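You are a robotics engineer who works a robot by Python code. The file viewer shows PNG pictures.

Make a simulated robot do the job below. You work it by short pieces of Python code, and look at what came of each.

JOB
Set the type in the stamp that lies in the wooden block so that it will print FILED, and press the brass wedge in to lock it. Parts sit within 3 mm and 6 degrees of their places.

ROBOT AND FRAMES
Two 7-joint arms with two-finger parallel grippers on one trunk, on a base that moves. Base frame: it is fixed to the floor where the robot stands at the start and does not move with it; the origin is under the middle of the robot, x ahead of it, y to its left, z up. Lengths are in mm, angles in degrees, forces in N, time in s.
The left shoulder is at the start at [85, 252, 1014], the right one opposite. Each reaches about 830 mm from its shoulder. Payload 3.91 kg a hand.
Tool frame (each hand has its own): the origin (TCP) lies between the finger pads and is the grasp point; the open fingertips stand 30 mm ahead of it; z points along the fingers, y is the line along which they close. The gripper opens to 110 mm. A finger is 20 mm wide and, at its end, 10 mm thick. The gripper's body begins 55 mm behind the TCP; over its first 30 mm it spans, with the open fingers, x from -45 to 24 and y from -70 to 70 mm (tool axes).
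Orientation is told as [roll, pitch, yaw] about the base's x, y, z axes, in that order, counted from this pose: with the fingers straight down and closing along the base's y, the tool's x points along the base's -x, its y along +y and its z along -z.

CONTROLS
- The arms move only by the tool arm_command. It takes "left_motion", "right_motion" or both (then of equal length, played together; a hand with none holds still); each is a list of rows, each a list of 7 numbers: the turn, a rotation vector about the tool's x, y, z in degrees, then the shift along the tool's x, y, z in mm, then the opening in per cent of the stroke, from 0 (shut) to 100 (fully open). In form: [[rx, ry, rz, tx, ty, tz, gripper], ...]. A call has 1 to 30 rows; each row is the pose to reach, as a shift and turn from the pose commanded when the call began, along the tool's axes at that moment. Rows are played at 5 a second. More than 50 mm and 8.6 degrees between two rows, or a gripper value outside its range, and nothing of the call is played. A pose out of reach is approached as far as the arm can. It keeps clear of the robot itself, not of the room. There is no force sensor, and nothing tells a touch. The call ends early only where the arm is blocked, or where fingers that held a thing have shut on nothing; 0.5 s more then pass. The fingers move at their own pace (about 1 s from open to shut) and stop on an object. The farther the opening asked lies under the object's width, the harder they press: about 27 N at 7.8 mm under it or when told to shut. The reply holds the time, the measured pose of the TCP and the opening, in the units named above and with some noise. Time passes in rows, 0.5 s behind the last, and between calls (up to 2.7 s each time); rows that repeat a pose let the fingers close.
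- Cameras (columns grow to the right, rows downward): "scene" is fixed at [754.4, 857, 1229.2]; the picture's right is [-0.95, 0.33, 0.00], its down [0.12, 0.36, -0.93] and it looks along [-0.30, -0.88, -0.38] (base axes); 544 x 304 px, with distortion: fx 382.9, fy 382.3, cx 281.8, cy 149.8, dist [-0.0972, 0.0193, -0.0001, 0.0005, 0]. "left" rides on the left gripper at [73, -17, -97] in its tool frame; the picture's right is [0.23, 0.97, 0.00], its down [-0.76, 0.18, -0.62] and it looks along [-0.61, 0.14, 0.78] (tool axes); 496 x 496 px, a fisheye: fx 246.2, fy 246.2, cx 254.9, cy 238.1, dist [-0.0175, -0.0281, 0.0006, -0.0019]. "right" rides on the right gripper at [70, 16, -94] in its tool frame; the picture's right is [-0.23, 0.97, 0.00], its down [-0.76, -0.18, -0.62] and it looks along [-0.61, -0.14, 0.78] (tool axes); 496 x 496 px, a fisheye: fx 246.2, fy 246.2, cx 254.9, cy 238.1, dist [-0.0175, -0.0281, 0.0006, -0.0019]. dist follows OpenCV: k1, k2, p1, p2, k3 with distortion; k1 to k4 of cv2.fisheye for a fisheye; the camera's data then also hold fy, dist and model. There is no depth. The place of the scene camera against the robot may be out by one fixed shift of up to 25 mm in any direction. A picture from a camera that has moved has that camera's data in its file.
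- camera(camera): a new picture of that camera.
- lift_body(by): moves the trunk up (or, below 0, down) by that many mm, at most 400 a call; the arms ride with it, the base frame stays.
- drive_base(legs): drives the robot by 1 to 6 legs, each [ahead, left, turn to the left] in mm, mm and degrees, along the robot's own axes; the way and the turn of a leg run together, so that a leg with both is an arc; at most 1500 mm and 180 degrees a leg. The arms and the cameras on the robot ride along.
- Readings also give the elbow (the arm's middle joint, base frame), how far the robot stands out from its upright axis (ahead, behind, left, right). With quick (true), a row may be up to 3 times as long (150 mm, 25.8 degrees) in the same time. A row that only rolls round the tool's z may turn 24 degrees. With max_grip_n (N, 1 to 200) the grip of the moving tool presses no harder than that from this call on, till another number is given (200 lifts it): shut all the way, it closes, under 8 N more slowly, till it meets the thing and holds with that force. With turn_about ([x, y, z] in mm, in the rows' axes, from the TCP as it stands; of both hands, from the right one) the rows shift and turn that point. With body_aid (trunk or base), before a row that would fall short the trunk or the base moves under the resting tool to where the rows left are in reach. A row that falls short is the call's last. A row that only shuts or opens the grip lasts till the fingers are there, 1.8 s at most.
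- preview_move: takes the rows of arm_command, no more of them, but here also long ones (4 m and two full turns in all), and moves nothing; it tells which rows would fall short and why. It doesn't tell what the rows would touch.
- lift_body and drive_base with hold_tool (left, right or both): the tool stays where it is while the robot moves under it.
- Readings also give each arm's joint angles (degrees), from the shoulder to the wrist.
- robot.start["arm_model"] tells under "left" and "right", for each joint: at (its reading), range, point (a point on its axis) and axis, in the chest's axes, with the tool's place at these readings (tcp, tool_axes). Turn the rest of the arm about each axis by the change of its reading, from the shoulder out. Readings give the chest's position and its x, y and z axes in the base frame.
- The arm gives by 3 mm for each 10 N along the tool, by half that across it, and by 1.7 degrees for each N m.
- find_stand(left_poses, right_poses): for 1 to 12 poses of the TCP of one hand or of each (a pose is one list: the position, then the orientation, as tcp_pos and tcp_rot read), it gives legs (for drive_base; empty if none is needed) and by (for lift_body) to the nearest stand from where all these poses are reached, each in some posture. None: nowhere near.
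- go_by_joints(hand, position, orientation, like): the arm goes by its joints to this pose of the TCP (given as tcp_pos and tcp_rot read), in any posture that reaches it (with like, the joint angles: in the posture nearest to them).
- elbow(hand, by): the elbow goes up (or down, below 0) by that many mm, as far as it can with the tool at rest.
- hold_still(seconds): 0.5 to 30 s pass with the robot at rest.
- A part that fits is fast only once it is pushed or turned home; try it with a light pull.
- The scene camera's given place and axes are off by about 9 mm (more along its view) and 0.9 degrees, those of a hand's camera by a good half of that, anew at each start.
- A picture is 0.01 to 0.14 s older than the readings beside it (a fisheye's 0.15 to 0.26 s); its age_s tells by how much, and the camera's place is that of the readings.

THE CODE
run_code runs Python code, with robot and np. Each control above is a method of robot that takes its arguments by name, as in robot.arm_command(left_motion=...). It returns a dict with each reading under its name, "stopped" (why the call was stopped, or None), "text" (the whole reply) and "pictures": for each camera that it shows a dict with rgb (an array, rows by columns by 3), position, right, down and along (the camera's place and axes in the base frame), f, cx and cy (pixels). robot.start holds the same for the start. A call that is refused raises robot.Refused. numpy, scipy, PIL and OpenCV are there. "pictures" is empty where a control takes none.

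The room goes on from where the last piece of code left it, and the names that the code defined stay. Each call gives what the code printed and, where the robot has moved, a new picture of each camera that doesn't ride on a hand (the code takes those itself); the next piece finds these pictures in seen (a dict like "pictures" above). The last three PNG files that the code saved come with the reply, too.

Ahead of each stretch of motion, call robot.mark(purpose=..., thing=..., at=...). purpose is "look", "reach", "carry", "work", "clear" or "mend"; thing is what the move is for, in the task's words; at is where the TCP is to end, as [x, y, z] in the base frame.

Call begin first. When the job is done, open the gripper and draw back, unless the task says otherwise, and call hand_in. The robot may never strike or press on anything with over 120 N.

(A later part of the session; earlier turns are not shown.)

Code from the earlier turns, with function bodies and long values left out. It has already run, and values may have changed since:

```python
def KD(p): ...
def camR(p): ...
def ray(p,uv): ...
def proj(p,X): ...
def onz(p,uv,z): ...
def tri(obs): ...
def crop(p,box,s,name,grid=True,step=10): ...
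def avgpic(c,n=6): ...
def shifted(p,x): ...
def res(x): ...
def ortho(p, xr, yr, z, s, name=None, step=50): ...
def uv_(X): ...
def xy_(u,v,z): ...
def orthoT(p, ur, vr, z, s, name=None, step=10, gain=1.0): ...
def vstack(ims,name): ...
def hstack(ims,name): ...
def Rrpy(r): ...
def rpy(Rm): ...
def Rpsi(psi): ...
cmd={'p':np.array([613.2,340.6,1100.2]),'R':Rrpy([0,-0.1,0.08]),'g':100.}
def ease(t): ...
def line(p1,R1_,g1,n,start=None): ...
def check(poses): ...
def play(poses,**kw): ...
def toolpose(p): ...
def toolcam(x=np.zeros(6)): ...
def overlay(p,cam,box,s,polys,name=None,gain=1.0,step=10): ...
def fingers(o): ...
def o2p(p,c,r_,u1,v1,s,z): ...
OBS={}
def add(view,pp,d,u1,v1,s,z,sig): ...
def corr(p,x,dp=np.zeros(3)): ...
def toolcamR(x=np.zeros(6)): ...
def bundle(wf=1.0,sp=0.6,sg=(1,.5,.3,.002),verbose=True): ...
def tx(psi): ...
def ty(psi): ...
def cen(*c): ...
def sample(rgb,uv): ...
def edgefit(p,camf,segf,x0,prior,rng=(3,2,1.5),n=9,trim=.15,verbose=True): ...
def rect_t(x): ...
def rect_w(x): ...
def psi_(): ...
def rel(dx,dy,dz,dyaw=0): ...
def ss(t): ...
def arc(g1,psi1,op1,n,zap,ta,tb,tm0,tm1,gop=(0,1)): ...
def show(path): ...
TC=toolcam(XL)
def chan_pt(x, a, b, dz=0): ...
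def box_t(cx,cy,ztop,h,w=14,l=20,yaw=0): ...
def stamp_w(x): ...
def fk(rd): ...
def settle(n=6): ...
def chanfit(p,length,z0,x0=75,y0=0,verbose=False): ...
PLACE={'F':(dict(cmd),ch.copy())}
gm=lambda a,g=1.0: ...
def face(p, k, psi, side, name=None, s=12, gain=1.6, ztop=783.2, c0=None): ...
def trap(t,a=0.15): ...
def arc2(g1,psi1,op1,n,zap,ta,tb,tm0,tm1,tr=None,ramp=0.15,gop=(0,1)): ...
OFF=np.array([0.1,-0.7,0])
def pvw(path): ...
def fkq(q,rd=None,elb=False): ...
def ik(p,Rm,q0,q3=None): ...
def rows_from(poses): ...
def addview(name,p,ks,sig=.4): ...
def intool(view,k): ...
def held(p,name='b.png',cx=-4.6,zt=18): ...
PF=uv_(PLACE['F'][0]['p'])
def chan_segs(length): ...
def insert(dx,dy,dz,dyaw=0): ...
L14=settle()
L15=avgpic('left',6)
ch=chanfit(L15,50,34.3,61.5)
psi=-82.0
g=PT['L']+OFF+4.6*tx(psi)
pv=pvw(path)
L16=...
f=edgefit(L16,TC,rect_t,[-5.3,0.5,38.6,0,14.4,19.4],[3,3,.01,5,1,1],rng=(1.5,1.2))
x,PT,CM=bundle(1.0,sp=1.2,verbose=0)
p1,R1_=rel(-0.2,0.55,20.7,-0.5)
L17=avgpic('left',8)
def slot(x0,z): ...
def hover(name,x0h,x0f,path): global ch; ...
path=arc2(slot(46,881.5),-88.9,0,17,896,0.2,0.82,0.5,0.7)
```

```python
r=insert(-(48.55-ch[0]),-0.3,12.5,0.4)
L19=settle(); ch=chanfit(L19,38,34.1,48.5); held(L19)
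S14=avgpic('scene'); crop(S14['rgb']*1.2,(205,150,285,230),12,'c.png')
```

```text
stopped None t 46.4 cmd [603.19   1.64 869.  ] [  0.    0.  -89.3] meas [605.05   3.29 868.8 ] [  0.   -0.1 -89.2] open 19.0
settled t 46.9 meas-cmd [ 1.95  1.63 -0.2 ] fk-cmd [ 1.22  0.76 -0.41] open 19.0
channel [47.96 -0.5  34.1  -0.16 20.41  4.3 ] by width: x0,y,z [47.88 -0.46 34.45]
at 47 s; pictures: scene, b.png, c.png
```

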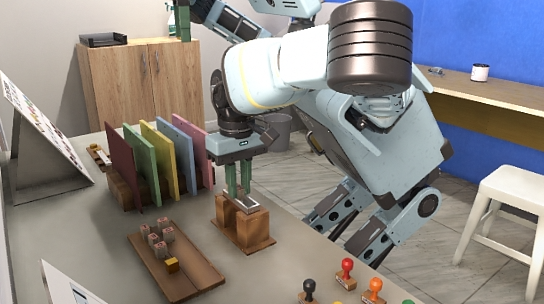

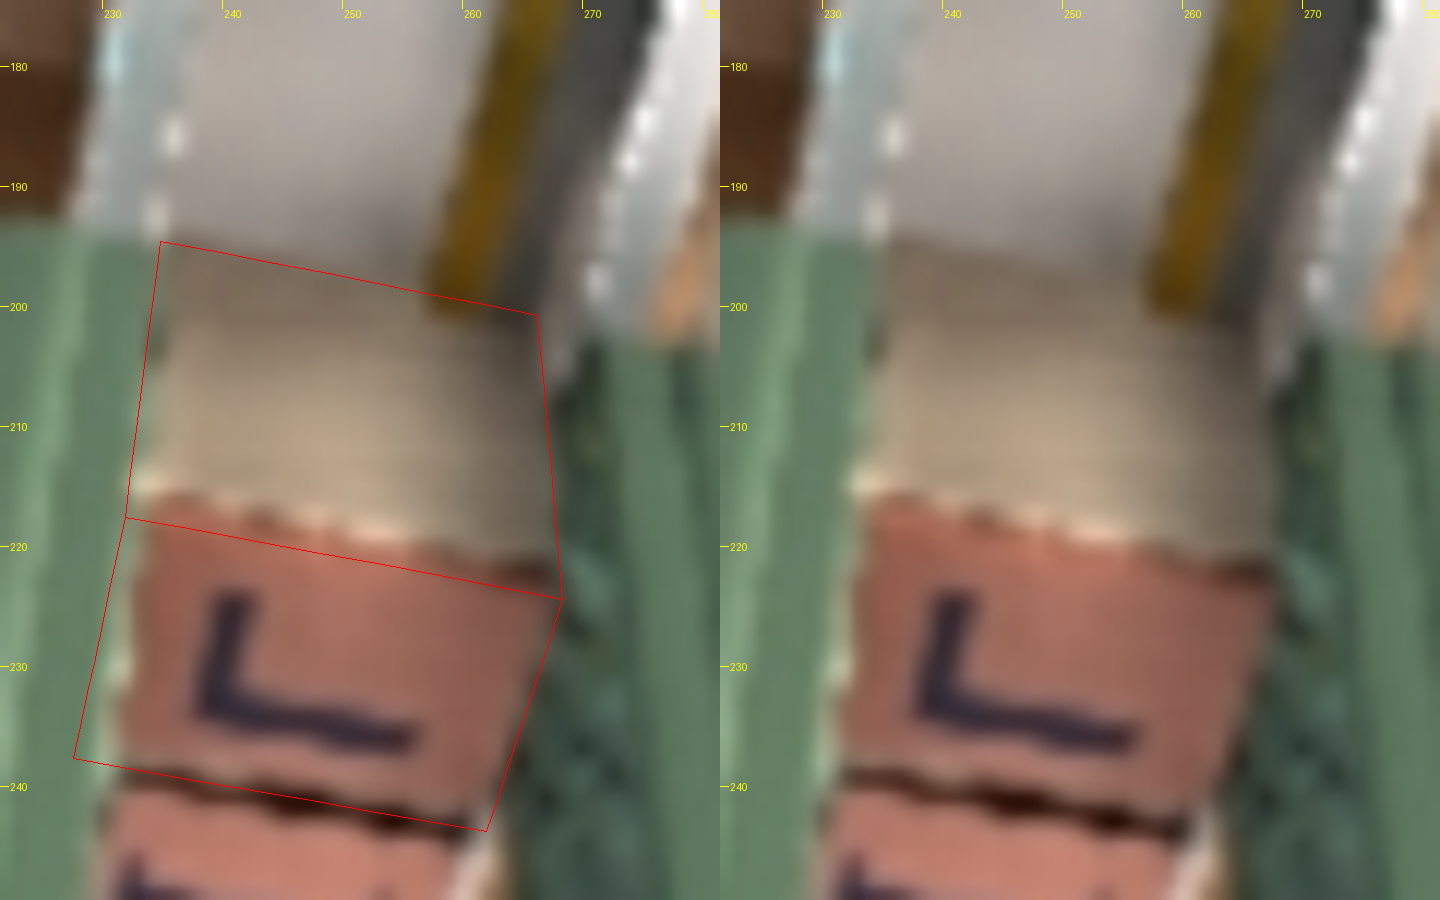

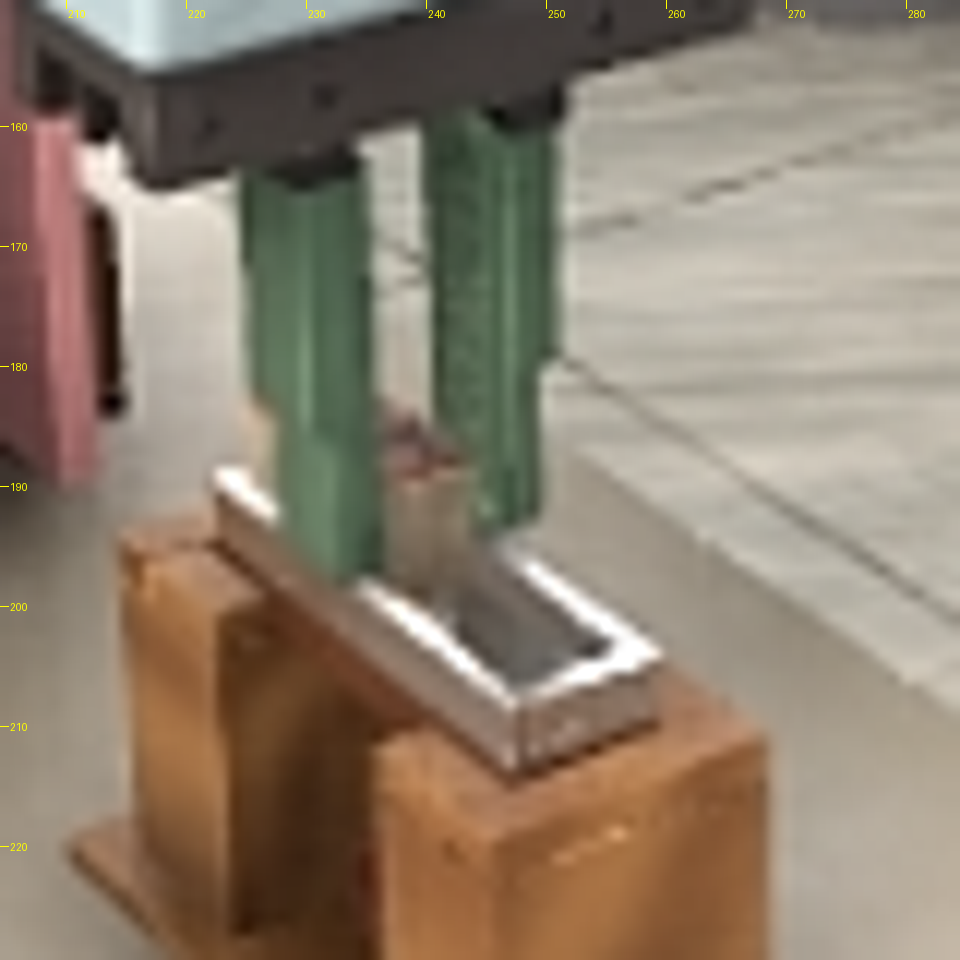

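```python
p1,R1_=rel(-0.7,-0.2,0.1)
r=play([(p1,R1_,0)])
PLACE['L']=(dict(cmd),ch.copy())
robot.mark(purpose='clear',thing='type L',at=[float(a) for a in cmd['p']+[0,0,25]])
r=play([(p1,R1_,0),(p1,R1_,25.5/1.1)])
L20=avgpic('left',6); ch=chanfit(L20,38,34.3,48.5)
hstack([crop(L19['rgb']*1.6,(213,185,278,285),10,None),crop(L20['rgb']*1.6,(213,185,278,285),10,None)],'c.png')
psi=-169.0; g=PT['E']+OFF+4.8*tx(psi); g[2]=823
path=arc2(g,psi,25.5/1.1,16,893,0.16,0.87,0.25,0.45,tr=(0.17,0.97),ramp=.2); show(path)
def approach(name,path,psi):
    global f
    pv=pvw(path); print(pv,check(path))
    if 'every row' in pv and check(path)[2]<8.58:
        robot.mark(purpose='reach',thing=name,at=[float(a) for a in path[-1][0]-[0,0,21]])
        r=play(path); cmd['psi']=psi; print(r['left_joint angles'])
        p=settle()
        f=edgefit(p,TC,rect_t,[-4.8,0,38.6,0,14.4,19.4],[3,3,.01,5,.2,.2])
        hstack([overlay(p,TC,(220,170,300,250),9,rect_t(f),gain=1.5),crop(p['rgb']*1.5,(220,170,300,250),9,None)],'b.png')
        crop(p,(0,0,496,496),2,'d.png',step=50)
        return p
L21=approach('type E',path,psi)
```

```text
stopped None t 47.3 cmd [603.     0.93 868.9 ] [  0.    0.  -89.3] meas [603.58   2.89 869.3 ] [  0.   -0.1 -89.1] open 19.0
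stopped None t 48.0 cmd [603.     0.93 868.9 ] [  0.    0.  -89.3] meas [603.48   2.92 869.2 ] [  0.   -0.1 -89.1] open 25.2
channel [48.76  0.09 34.3  -0.17 20.5   4.28] by width: x0,y,z [48.72  0.11 34.47]
[603.     0.93 873.23] -89.3 23.2
[603.     0.93 880.95] -89.3 23.2
[605.31   0.49 888.67] -89.4 23.2
[614.55  -1.3  893.  ] -91.8 23.2
[628.42  -3.98 893.  ] -97.2 23.2
[645.84  -7.34 893.  ] -104.9 23.2
[665.71 -11.18 893.  ] -112.6 23.2
[686.94 -15.28 890.19] -120.4 23.2
[708.43 -19.43 883.73] -128.2 23.2
[729.09 -23.42 874.87] -136.0 23.2
[747.82 -27.03 864.53] -143.8 23.2
[763.54 -30.07 853.63] -151.6 23.2
[775.13 -32.31 843.11] -159.3 23.2
[781.23 -33.49 833.88] -165.5 23.2
[781.23 -33.49 826.87] -168.6 23.2
[781.23 -33.49 823.  ] -169.0 23.2
(16, np.float64(22.8), np.float64(7.8))
every row is in reach (16, np.float64(22.8), np.float64(7.8))
stopped None t 51.6 cmd [781.23 -33.49 823.  ] [   0.    0. -169.] meas [784.4  -33.46 824.4 ] [  -0.2    0.  -168.7] open 25.2
[-33.6, 140.6, 59.9, 97.8, 104.8, -72.6, -100.6]
settled t 52.1 meas-cmd [ 3.11 -0.16  1.5 ] fk-cmd [ 0.76 -0.23  0.14] open 25.2
fit [-5.93 -2.51 38.6   0.21 14.57 19.95] sd [0.08 0.09 0.01 0.84 0.14 0.17] 
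  edge res px [-0.05  0.06 -0.06 -0.09] w [1.   0.67 1.   1.  ]
at 52 s; pictures: scene, c.png, b.png, d.png
```

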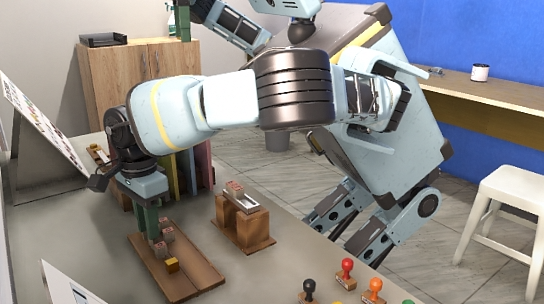

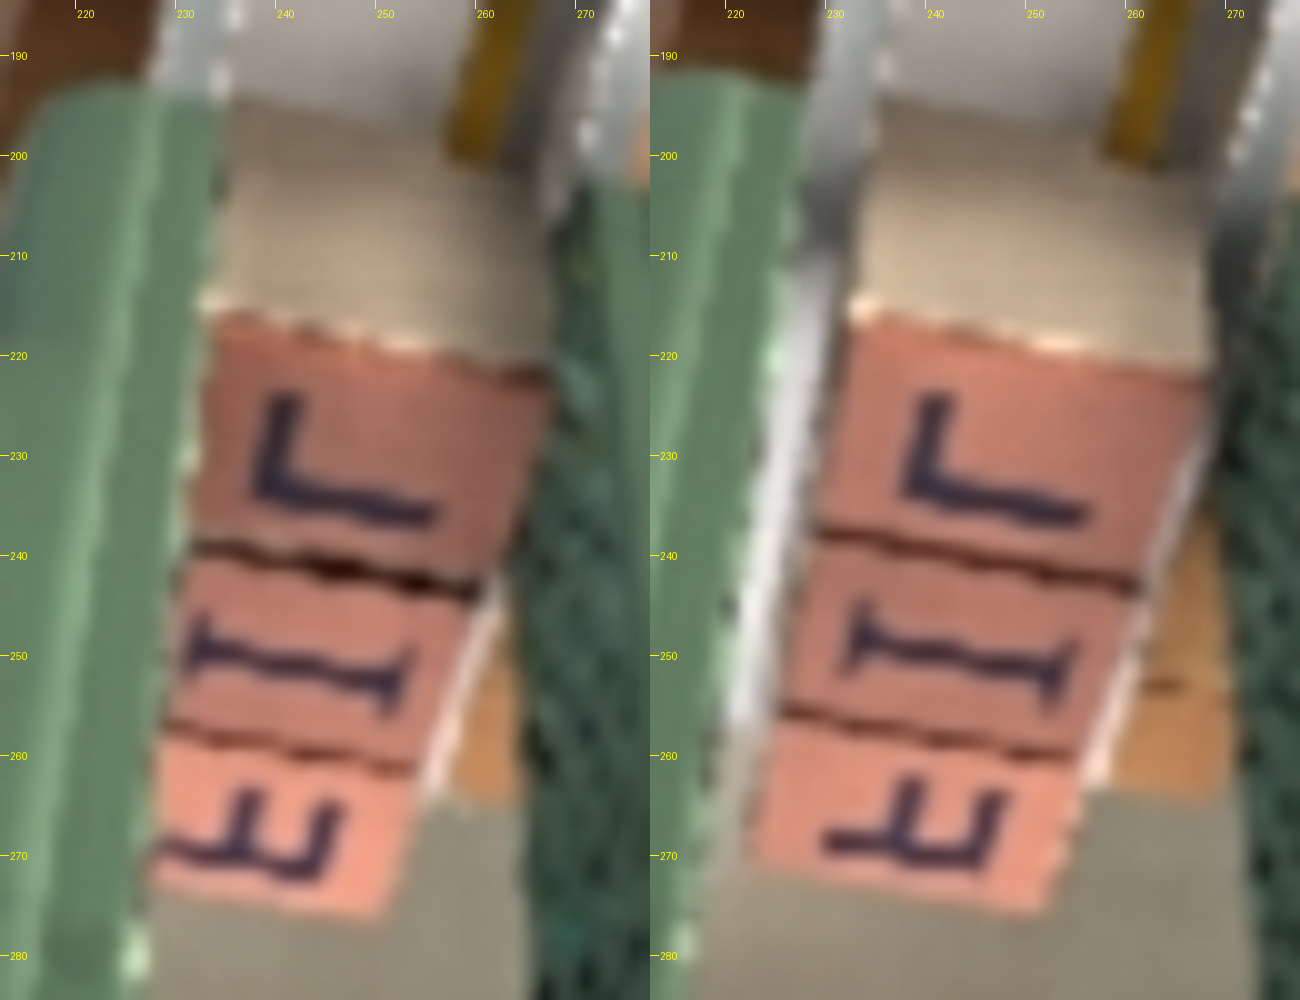

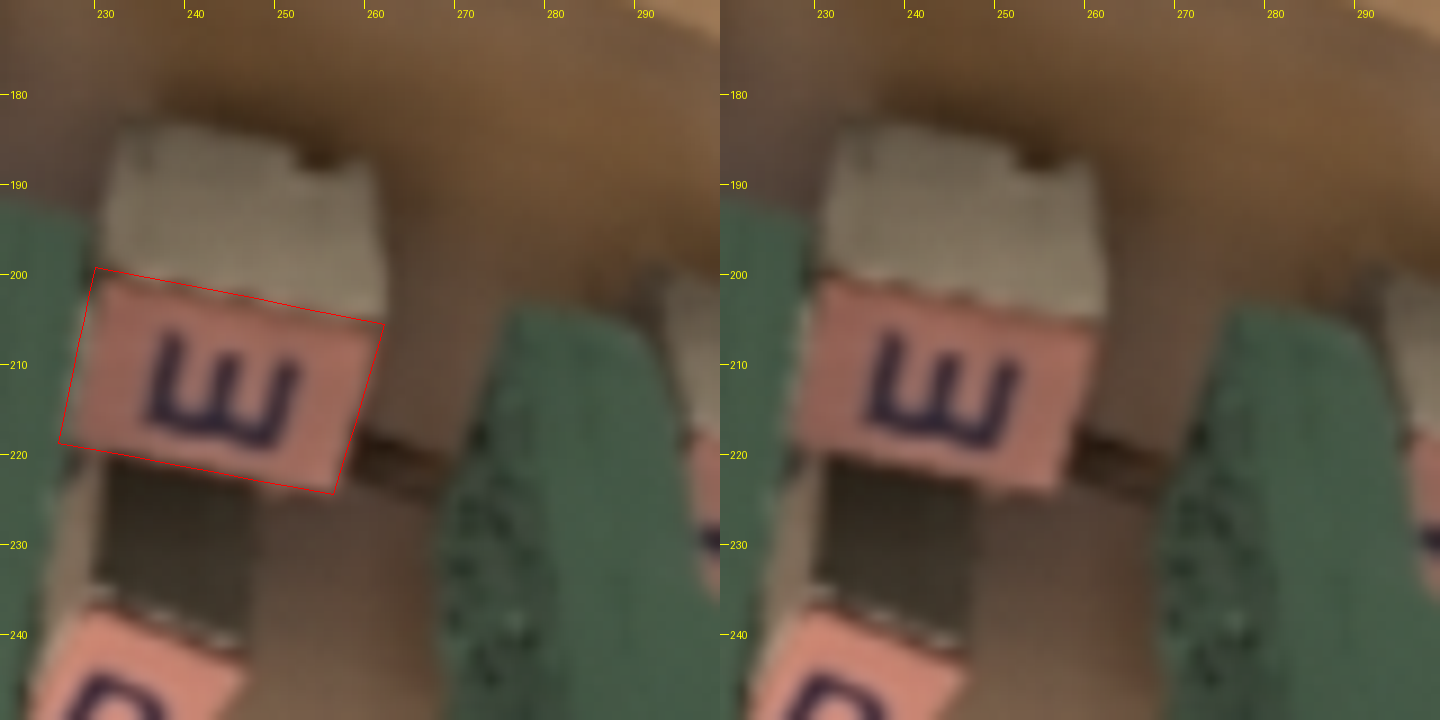

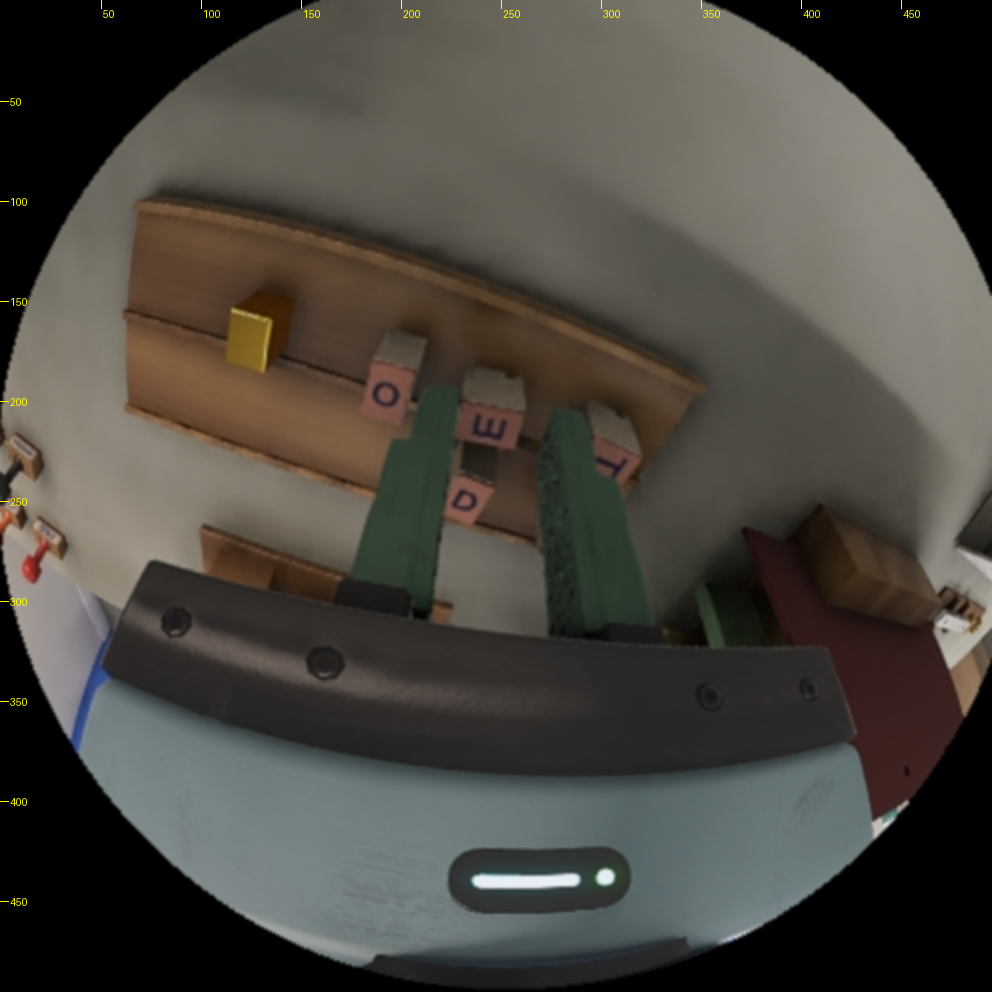

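```python
addview('L21',L21,'WOE')
x,PT,CM=bundle(1.0,sp=1.2,verbose=0); print(x[6:12],[ (k,intool('L21',k)) for k in 'EOTDW'])
o=intool('L21','O'); fo=edgefit(L21,TC,rect_t,[o[0],o[1],o[2],-82.5,14,19.6],[3,3,.01,5,.2,.2]); print(np.array(rect_t(fo))[:,0])
```

```text
W [771.08  52.91 779.44 -87.66  15.95  19.93] [-1.41  2.01]
O [772.1    1.58 784.31 -86.36  13.82  19.46] [-2.16  1.16]
E [ 773.79  -31.69  783.37 -168.33   14.67   20.5 ] [-2.63  2.01]
[ 2.58  1.62  6.6  -0.35  0.17 -0.01] [('E', array([-6.7 , -2.18, 40.11])), ('O', array([ -1.99, -35.57,  39.69])), ('T', array([-12.11,  39.49,  39.77])), ('D', array([-39.01,  -4.21,  39.25])), ('W', array([  6.36, -85.49,  45.01]))]
fit [ -2.26 -35.04  39.69 -82.3   13.99  19.19] sd [0.09 0.08 0.01 0.86 0.13 0.17] 
  edge res px [0.   0.11 0.05 0.09] w [1.   0.78 0.89 1.  ]
[[  8.19 -40.68  39.69]
 [-10.83 -43.26  39.69]
 [-12.7  -29.39  39.69]
 [  6.32 -26.82  39.69]]
at 52 s; pictures: a.png
```

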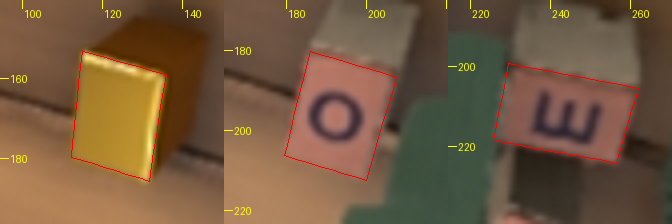

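```python
def descend(dx,dy,dz,dyaw):
    st=[(0.7,0.12),(1,0.36),(1,0.68),(1,0.9),(1,1)]
    path=[rel(dx*a,dy*a,dz*b,dyaw*a)+(cmd['g'],) for a,b in st]
    return play(path+[(path[-1][0],path[-1][1],0)])
r=descend(-1.7,-1.8,21.6,0)
L22=avgpic('left',8); held(L22)
addview('L22',L22,'W'); x,PT,CM=bundle(1.0,sp=1.2,verbose=0); print(intool('L22','E'))
crop(L22,(0,0,496,496),2,'d.png',step=50)
```

```text
stopped None t 54.0 cmd [779.22 -32.04 801.4 ] [   0.    0. -169.] meas [779.88 -31.81 799.7 ] [  -0.2   -0.1 -168.6] open 19.2
W [772.38  52.12 779.56 -87.19  15.89  19.87] [-0.02  1.01]
[-3.91  0.11 16.57]
at 54 s; pictures: scene, b.png, a.png, d.png
```

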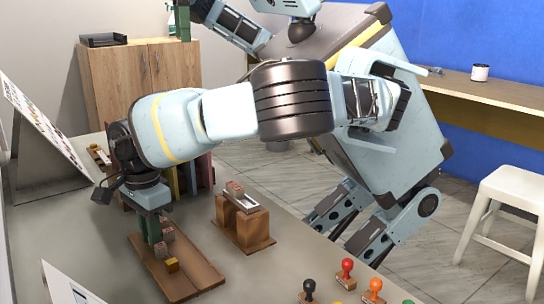

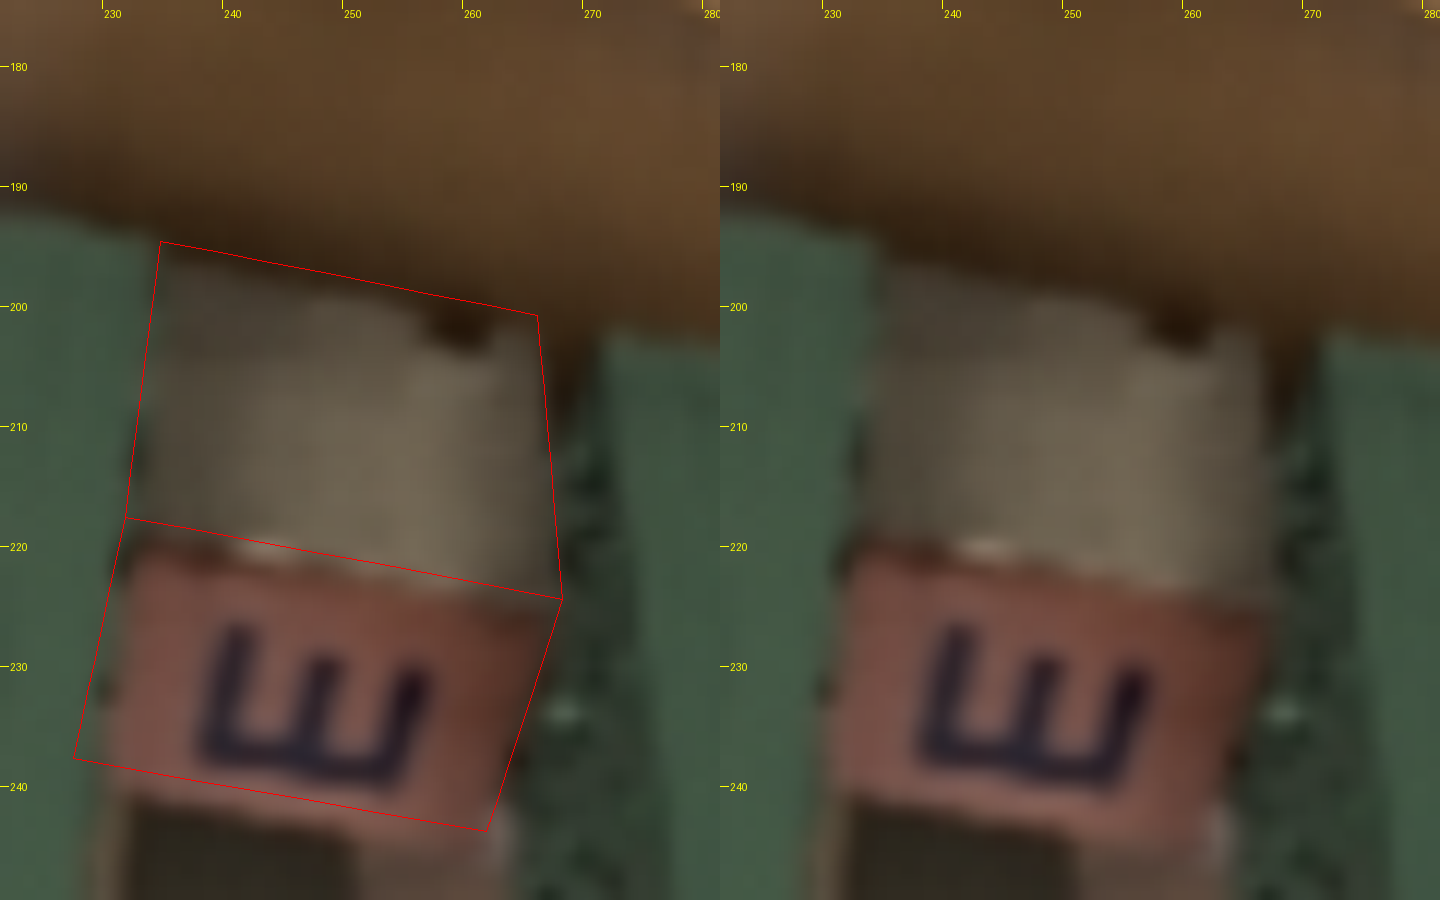

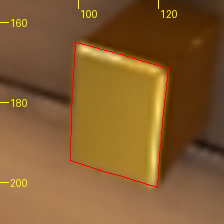

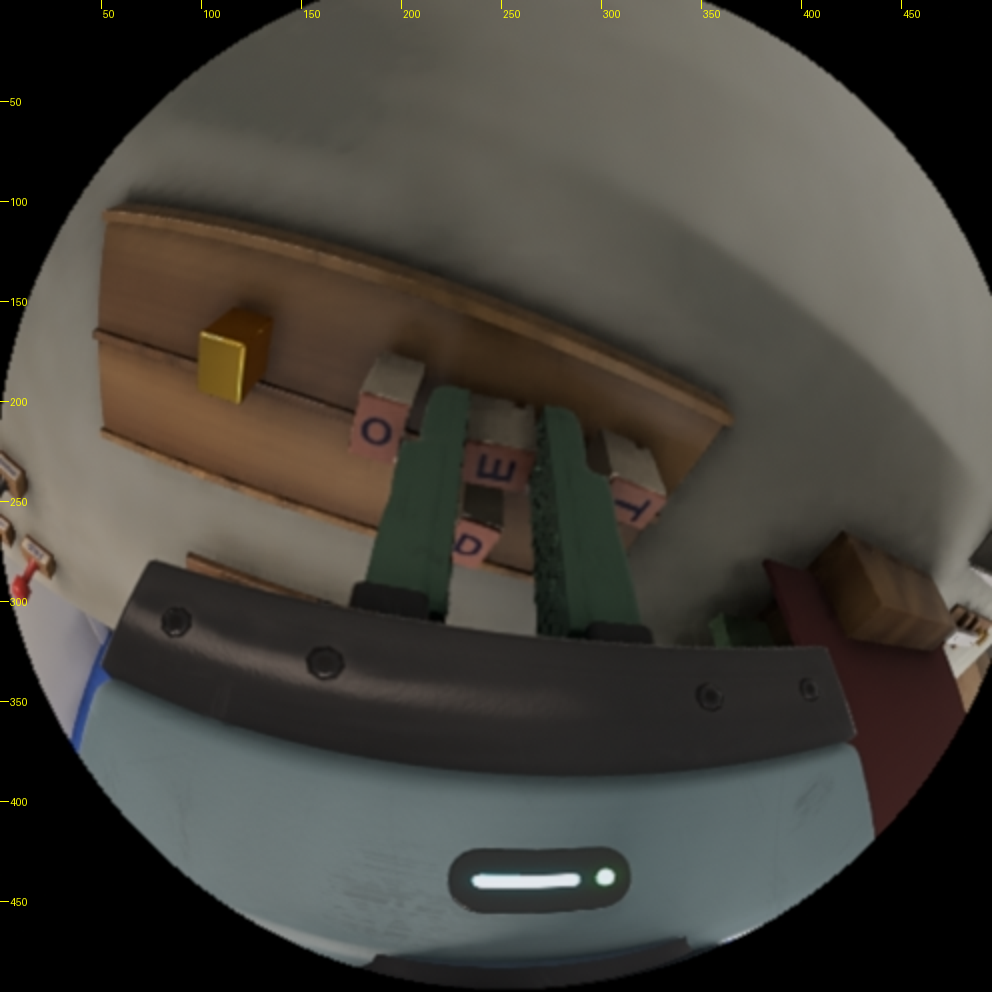

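```python
def slot(x0,z): g=PF+(76.3-x0)*tx(-88.4)+[-0.4,0,0]; g[2]=z; return g
path=arc2(slot(30.7,881),-89.1,0,19,897,0.21,0.83,0.45,0.74,tr=(0.21,0.84),ramp=.2); show(path)
L23=hover('type E',30.7,33.6,path)
```

```text
[779.22 -32.04 806.91] -169.0 0.0
[779.22 -32.04 816.92] -169.0 0.0
[779.22 -32.04 830.07] -169.0 0.0
[779.18 -32.03 844.98] -169.0 0.0
[772.69 -30.15 860.26] -167.2 0.0
[761.45 -26.89 874.54] -162.0 0.0
[746.45 -22.54 886.45] -153.9 0.0
[728.64 -17.38 894.61] -145.5 0.0
[709.02 -11.69 897.  ] -137.2 0.0
[688.53  -5.75 897.  ] -128.8 0.0
[668.17   0.15 897.  ] -120.5 0.0
[648.89   5.74 897.  ] -112.2 0.0
[631.67  10.74 897.  ] -103.8 0.0
[617.48  14.85 897.  ] -95.8 0.0
[607.3  17.8 895.1] -90.7 0.0
[602.79  19.11 891.33] -89.1 0.0
[602.79  19.11 886.93] -89.1 0.0
[602.79  19.11 883.09] -89.1 0.0
[602.79  19.11 881.  ] -89.1 0
(19, np.float64(21.3), np.float64(8.3))
every row is in reach (19, np.float64(21.3), np.float64(8.3))
stopped None t 58.2 cmd [602.79  19.11 881.  ] [  0.    0.  -89.1] meas [604.12  19.52 880.5 ] [  0.   -0.2 -89.2] open 19.2
[-11.2, 125.9, 53.8, 138.2, 107.5, -73.3, 0.9]
settled t 58.7 meas-cmd [ 1.46  0.48 -0.5 ] fk-cmd [ 1.95  0.26 -0.24] open 19.2
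channel [31.28 -0.84 46.5  -0.1  20.46  4.33] by width: x0,y,z [31.31 -0.85 46.38]
at 59 s; pictures: scene, b.png, c.png, a.png
```

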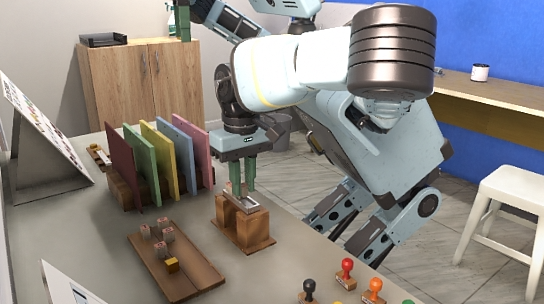

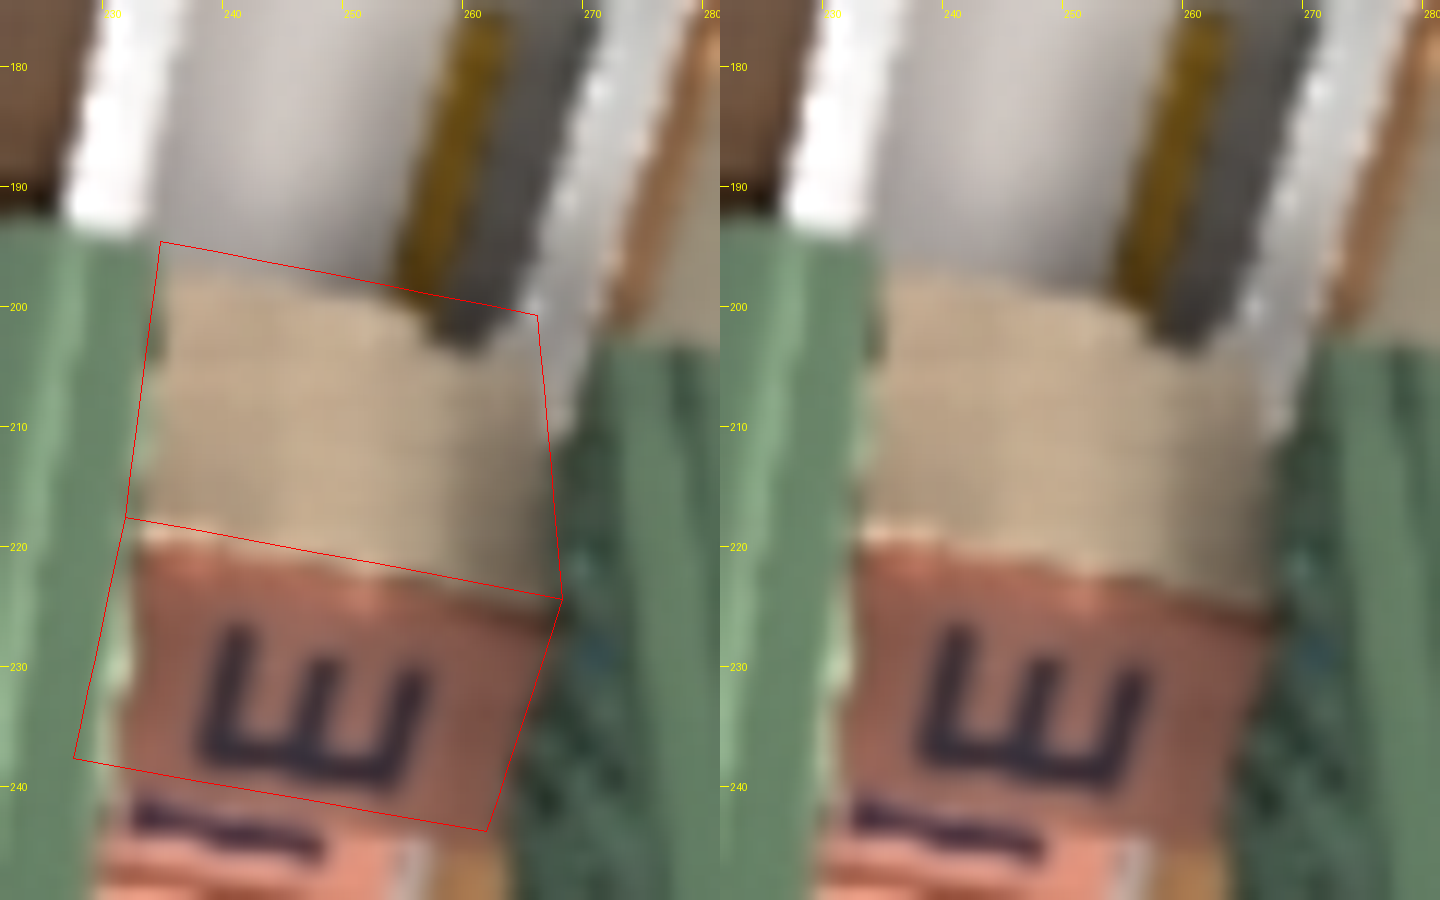

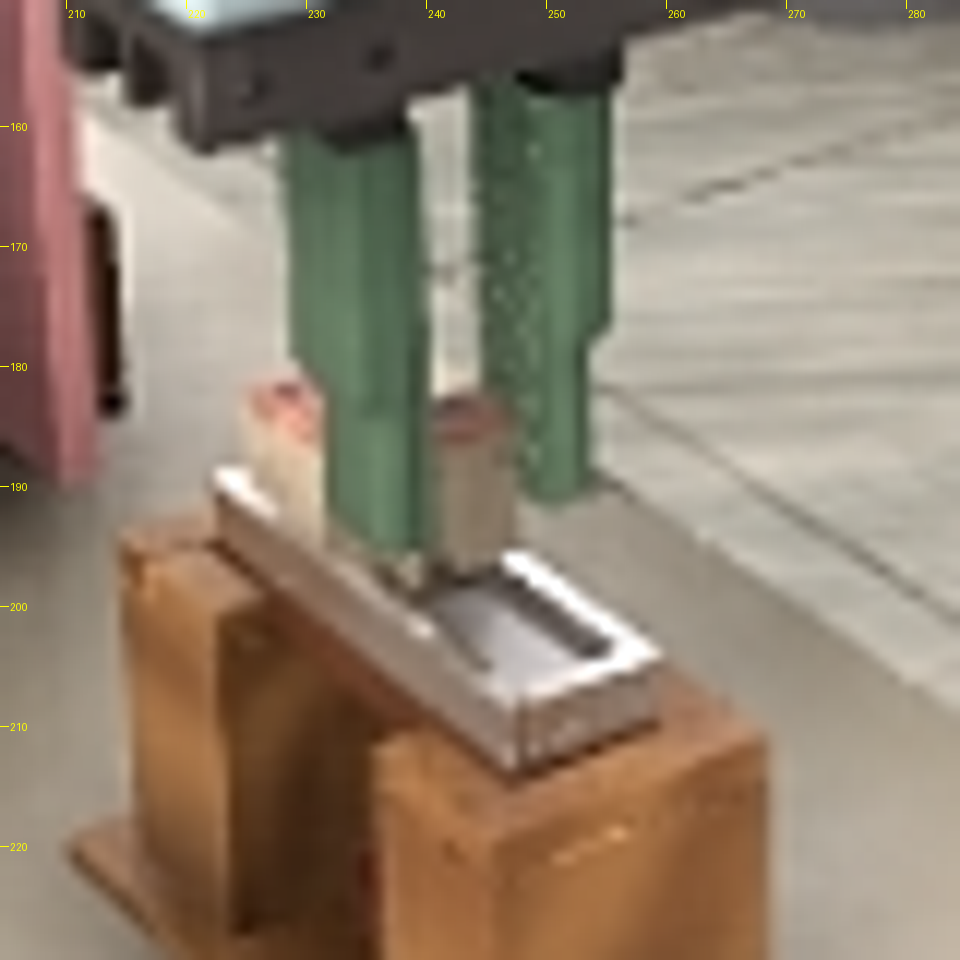

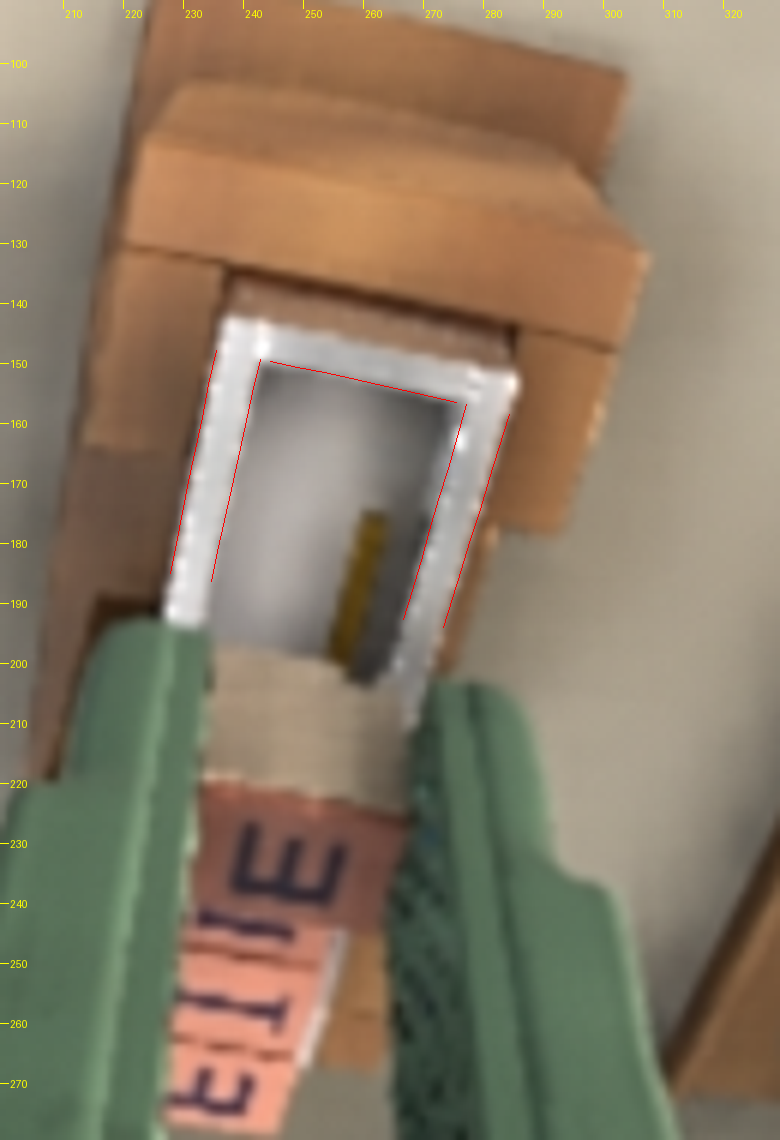

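```python
r=insert(-2.5,-0.95,13.2,0)
L24=settle(); ch=chanfit(L24,24,33.1,33.6); held(L24)
S14=avgpic('scene'); crop(S14['rgb']*1.2,(205,150,285,230),12,'c.png')
```

```text
stopped None t 60.4 cmd [601.88  16.59 867.8 ] [  0.    0.  -89.1] meas [603.1   17.12 867.2 ] [  0.1  -0.2 -89.2] open 19.2
settled t 60.9 meas-cmd [ 1.12  0.55 -0.6 ] fk-cmd [ 1.58  0.48 -0.5 ] open 19.2
channel [33.64  0.18 33.1  -0.4  20.42  4.27] by width: x0,y,z [33.43  0.26 33.73]
at 61 s; pictures: scene, b.png, c.png
```

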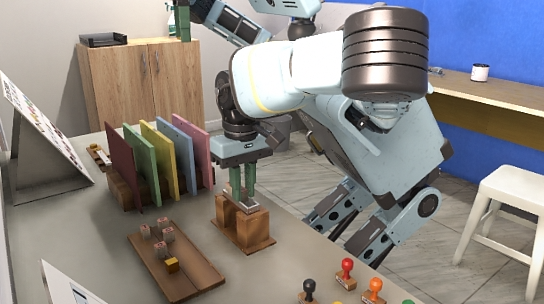

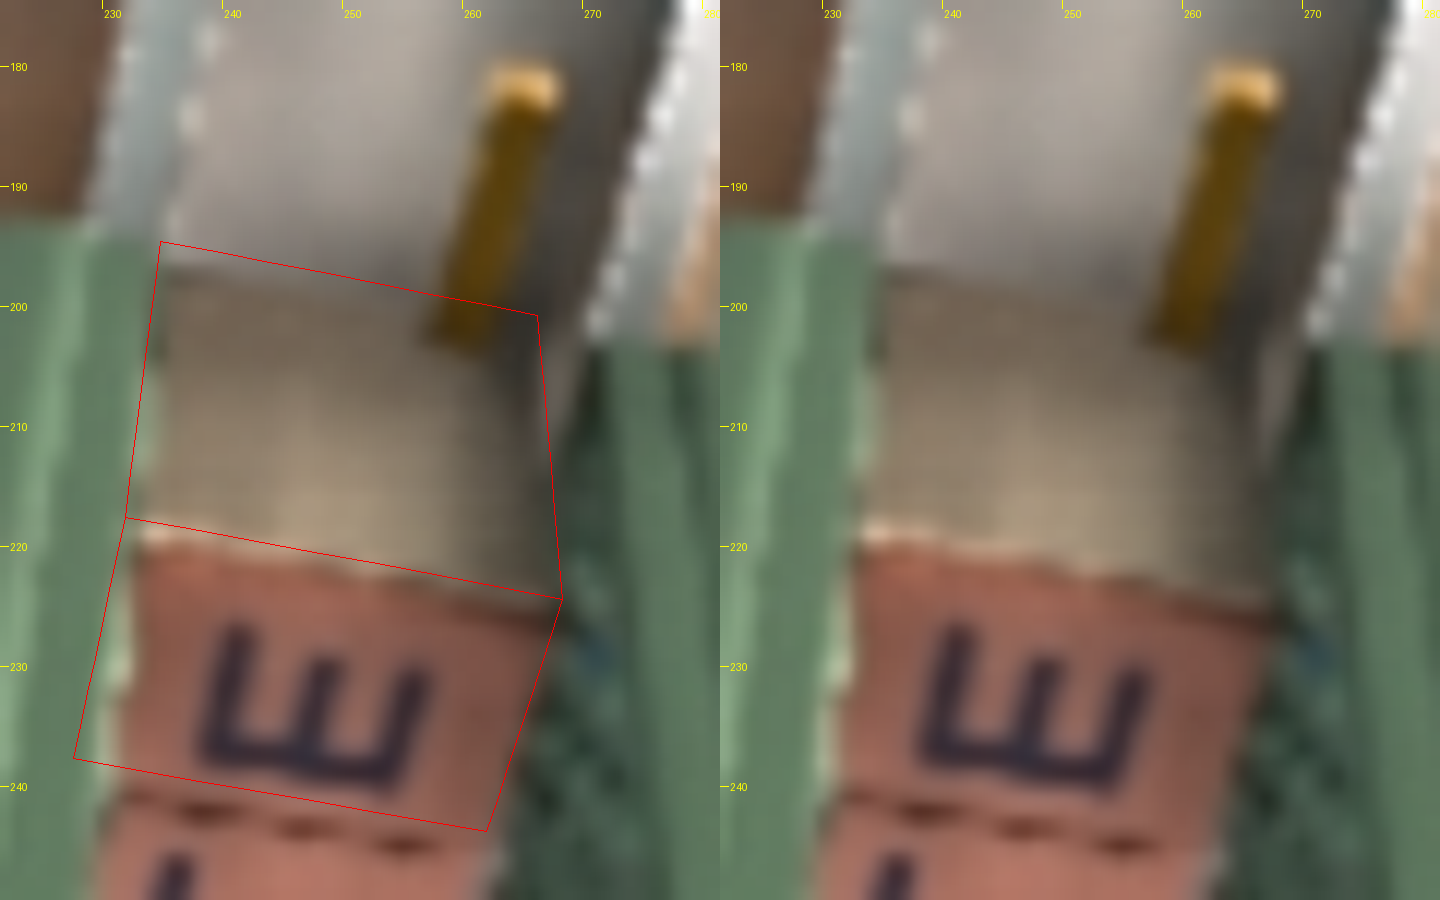

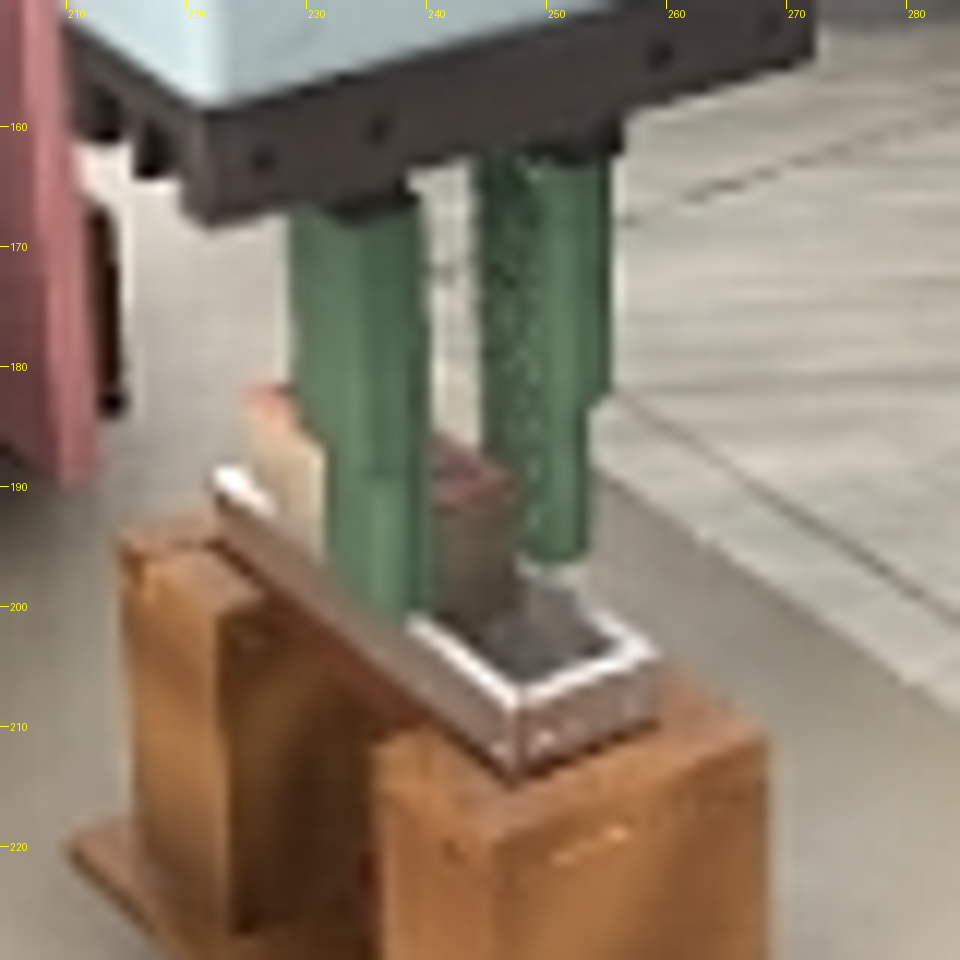

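```python
print('maroon corner',uv_(onz(CM['S'],(141.8,213),752)), uv_(tri([(CM['S'],(131.5,147)),(CM['L21'],(428,306))])[0]), uv_(tri([(CM['S'],(141.8,213)),(CM['L21'],(371.5,264))])[0]))
PLACE['E']=(dict(cmd),ch.copy())
robot.mark(purpose='clear',thing='type E',at=[float(a) for a in cmd['p']+[0,0,25]])
r=play([(cmd['p'],cmd['R'],27/1.1)])
L25=avgpic('left',6); ch=chanfit(L25,24,33.3,33.6)
hstack([crop(L24['rgb']*1.6,(213,185,278,295),10,None),crop(L25['rgb']*1.6,(213,185,278,295),10,None)],'c.png')
psi=87.3; g=PT['D']+OFF+4.5*tx(psi); g[2]=823.5
path=arc2(g,psi,27/1.1,27,893,0.1,0.9,0.14,0.5,tr=(0.1,1.0),ramp=0.13)
L26=approach('type D',path,psi)
```

```text
maroon corner [ 755.45 -182.07  752.  ] [ 779.58 -158.56  883.28] [ 756.04 -179.64  753.38]
stopped None t 61.4 cmd [601.88  16.59 867.8 ] [  0.    0.  -89.1] meas [602.81  17.2  867.2 ] [  0.1  -0.2 -89.2] open 27.3
channel [33.49  0.46 33.3  -0.27 20.49  4.25] by width: x0,y,z [33.32  0.53 33.82]
every row is in reach (27, np.float64(10.6), np.float64(8.3))
stopped None t 67.3 cmd [743.86 -42.62 823.5 ] [ 0.   0.  87.3] meas [745.61 -40.12 822.6 ] [-0.2  0.  87.5] open 27.3
[-27.4, 142.2, 53.0, 106.1, 106.6, -66.7, 161.7]
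settled t 67.8 meas-cmd [ 1.82  2.38 -0.9 ] fk-cmd [ 2.    1.03 -0.29] open 27.3
fit [-4.63  0.19 38.6  -1.51 14.24 20.23] sd [0.09 0.09 0.01 0.93 0.16 0.18] 
  edge res px [ 0.05 -0.06  0.07 -0.22] w [0.89 1.   0.71 0.56]
at 68 s; pictures: scene, c.png, b.png, d.png
```

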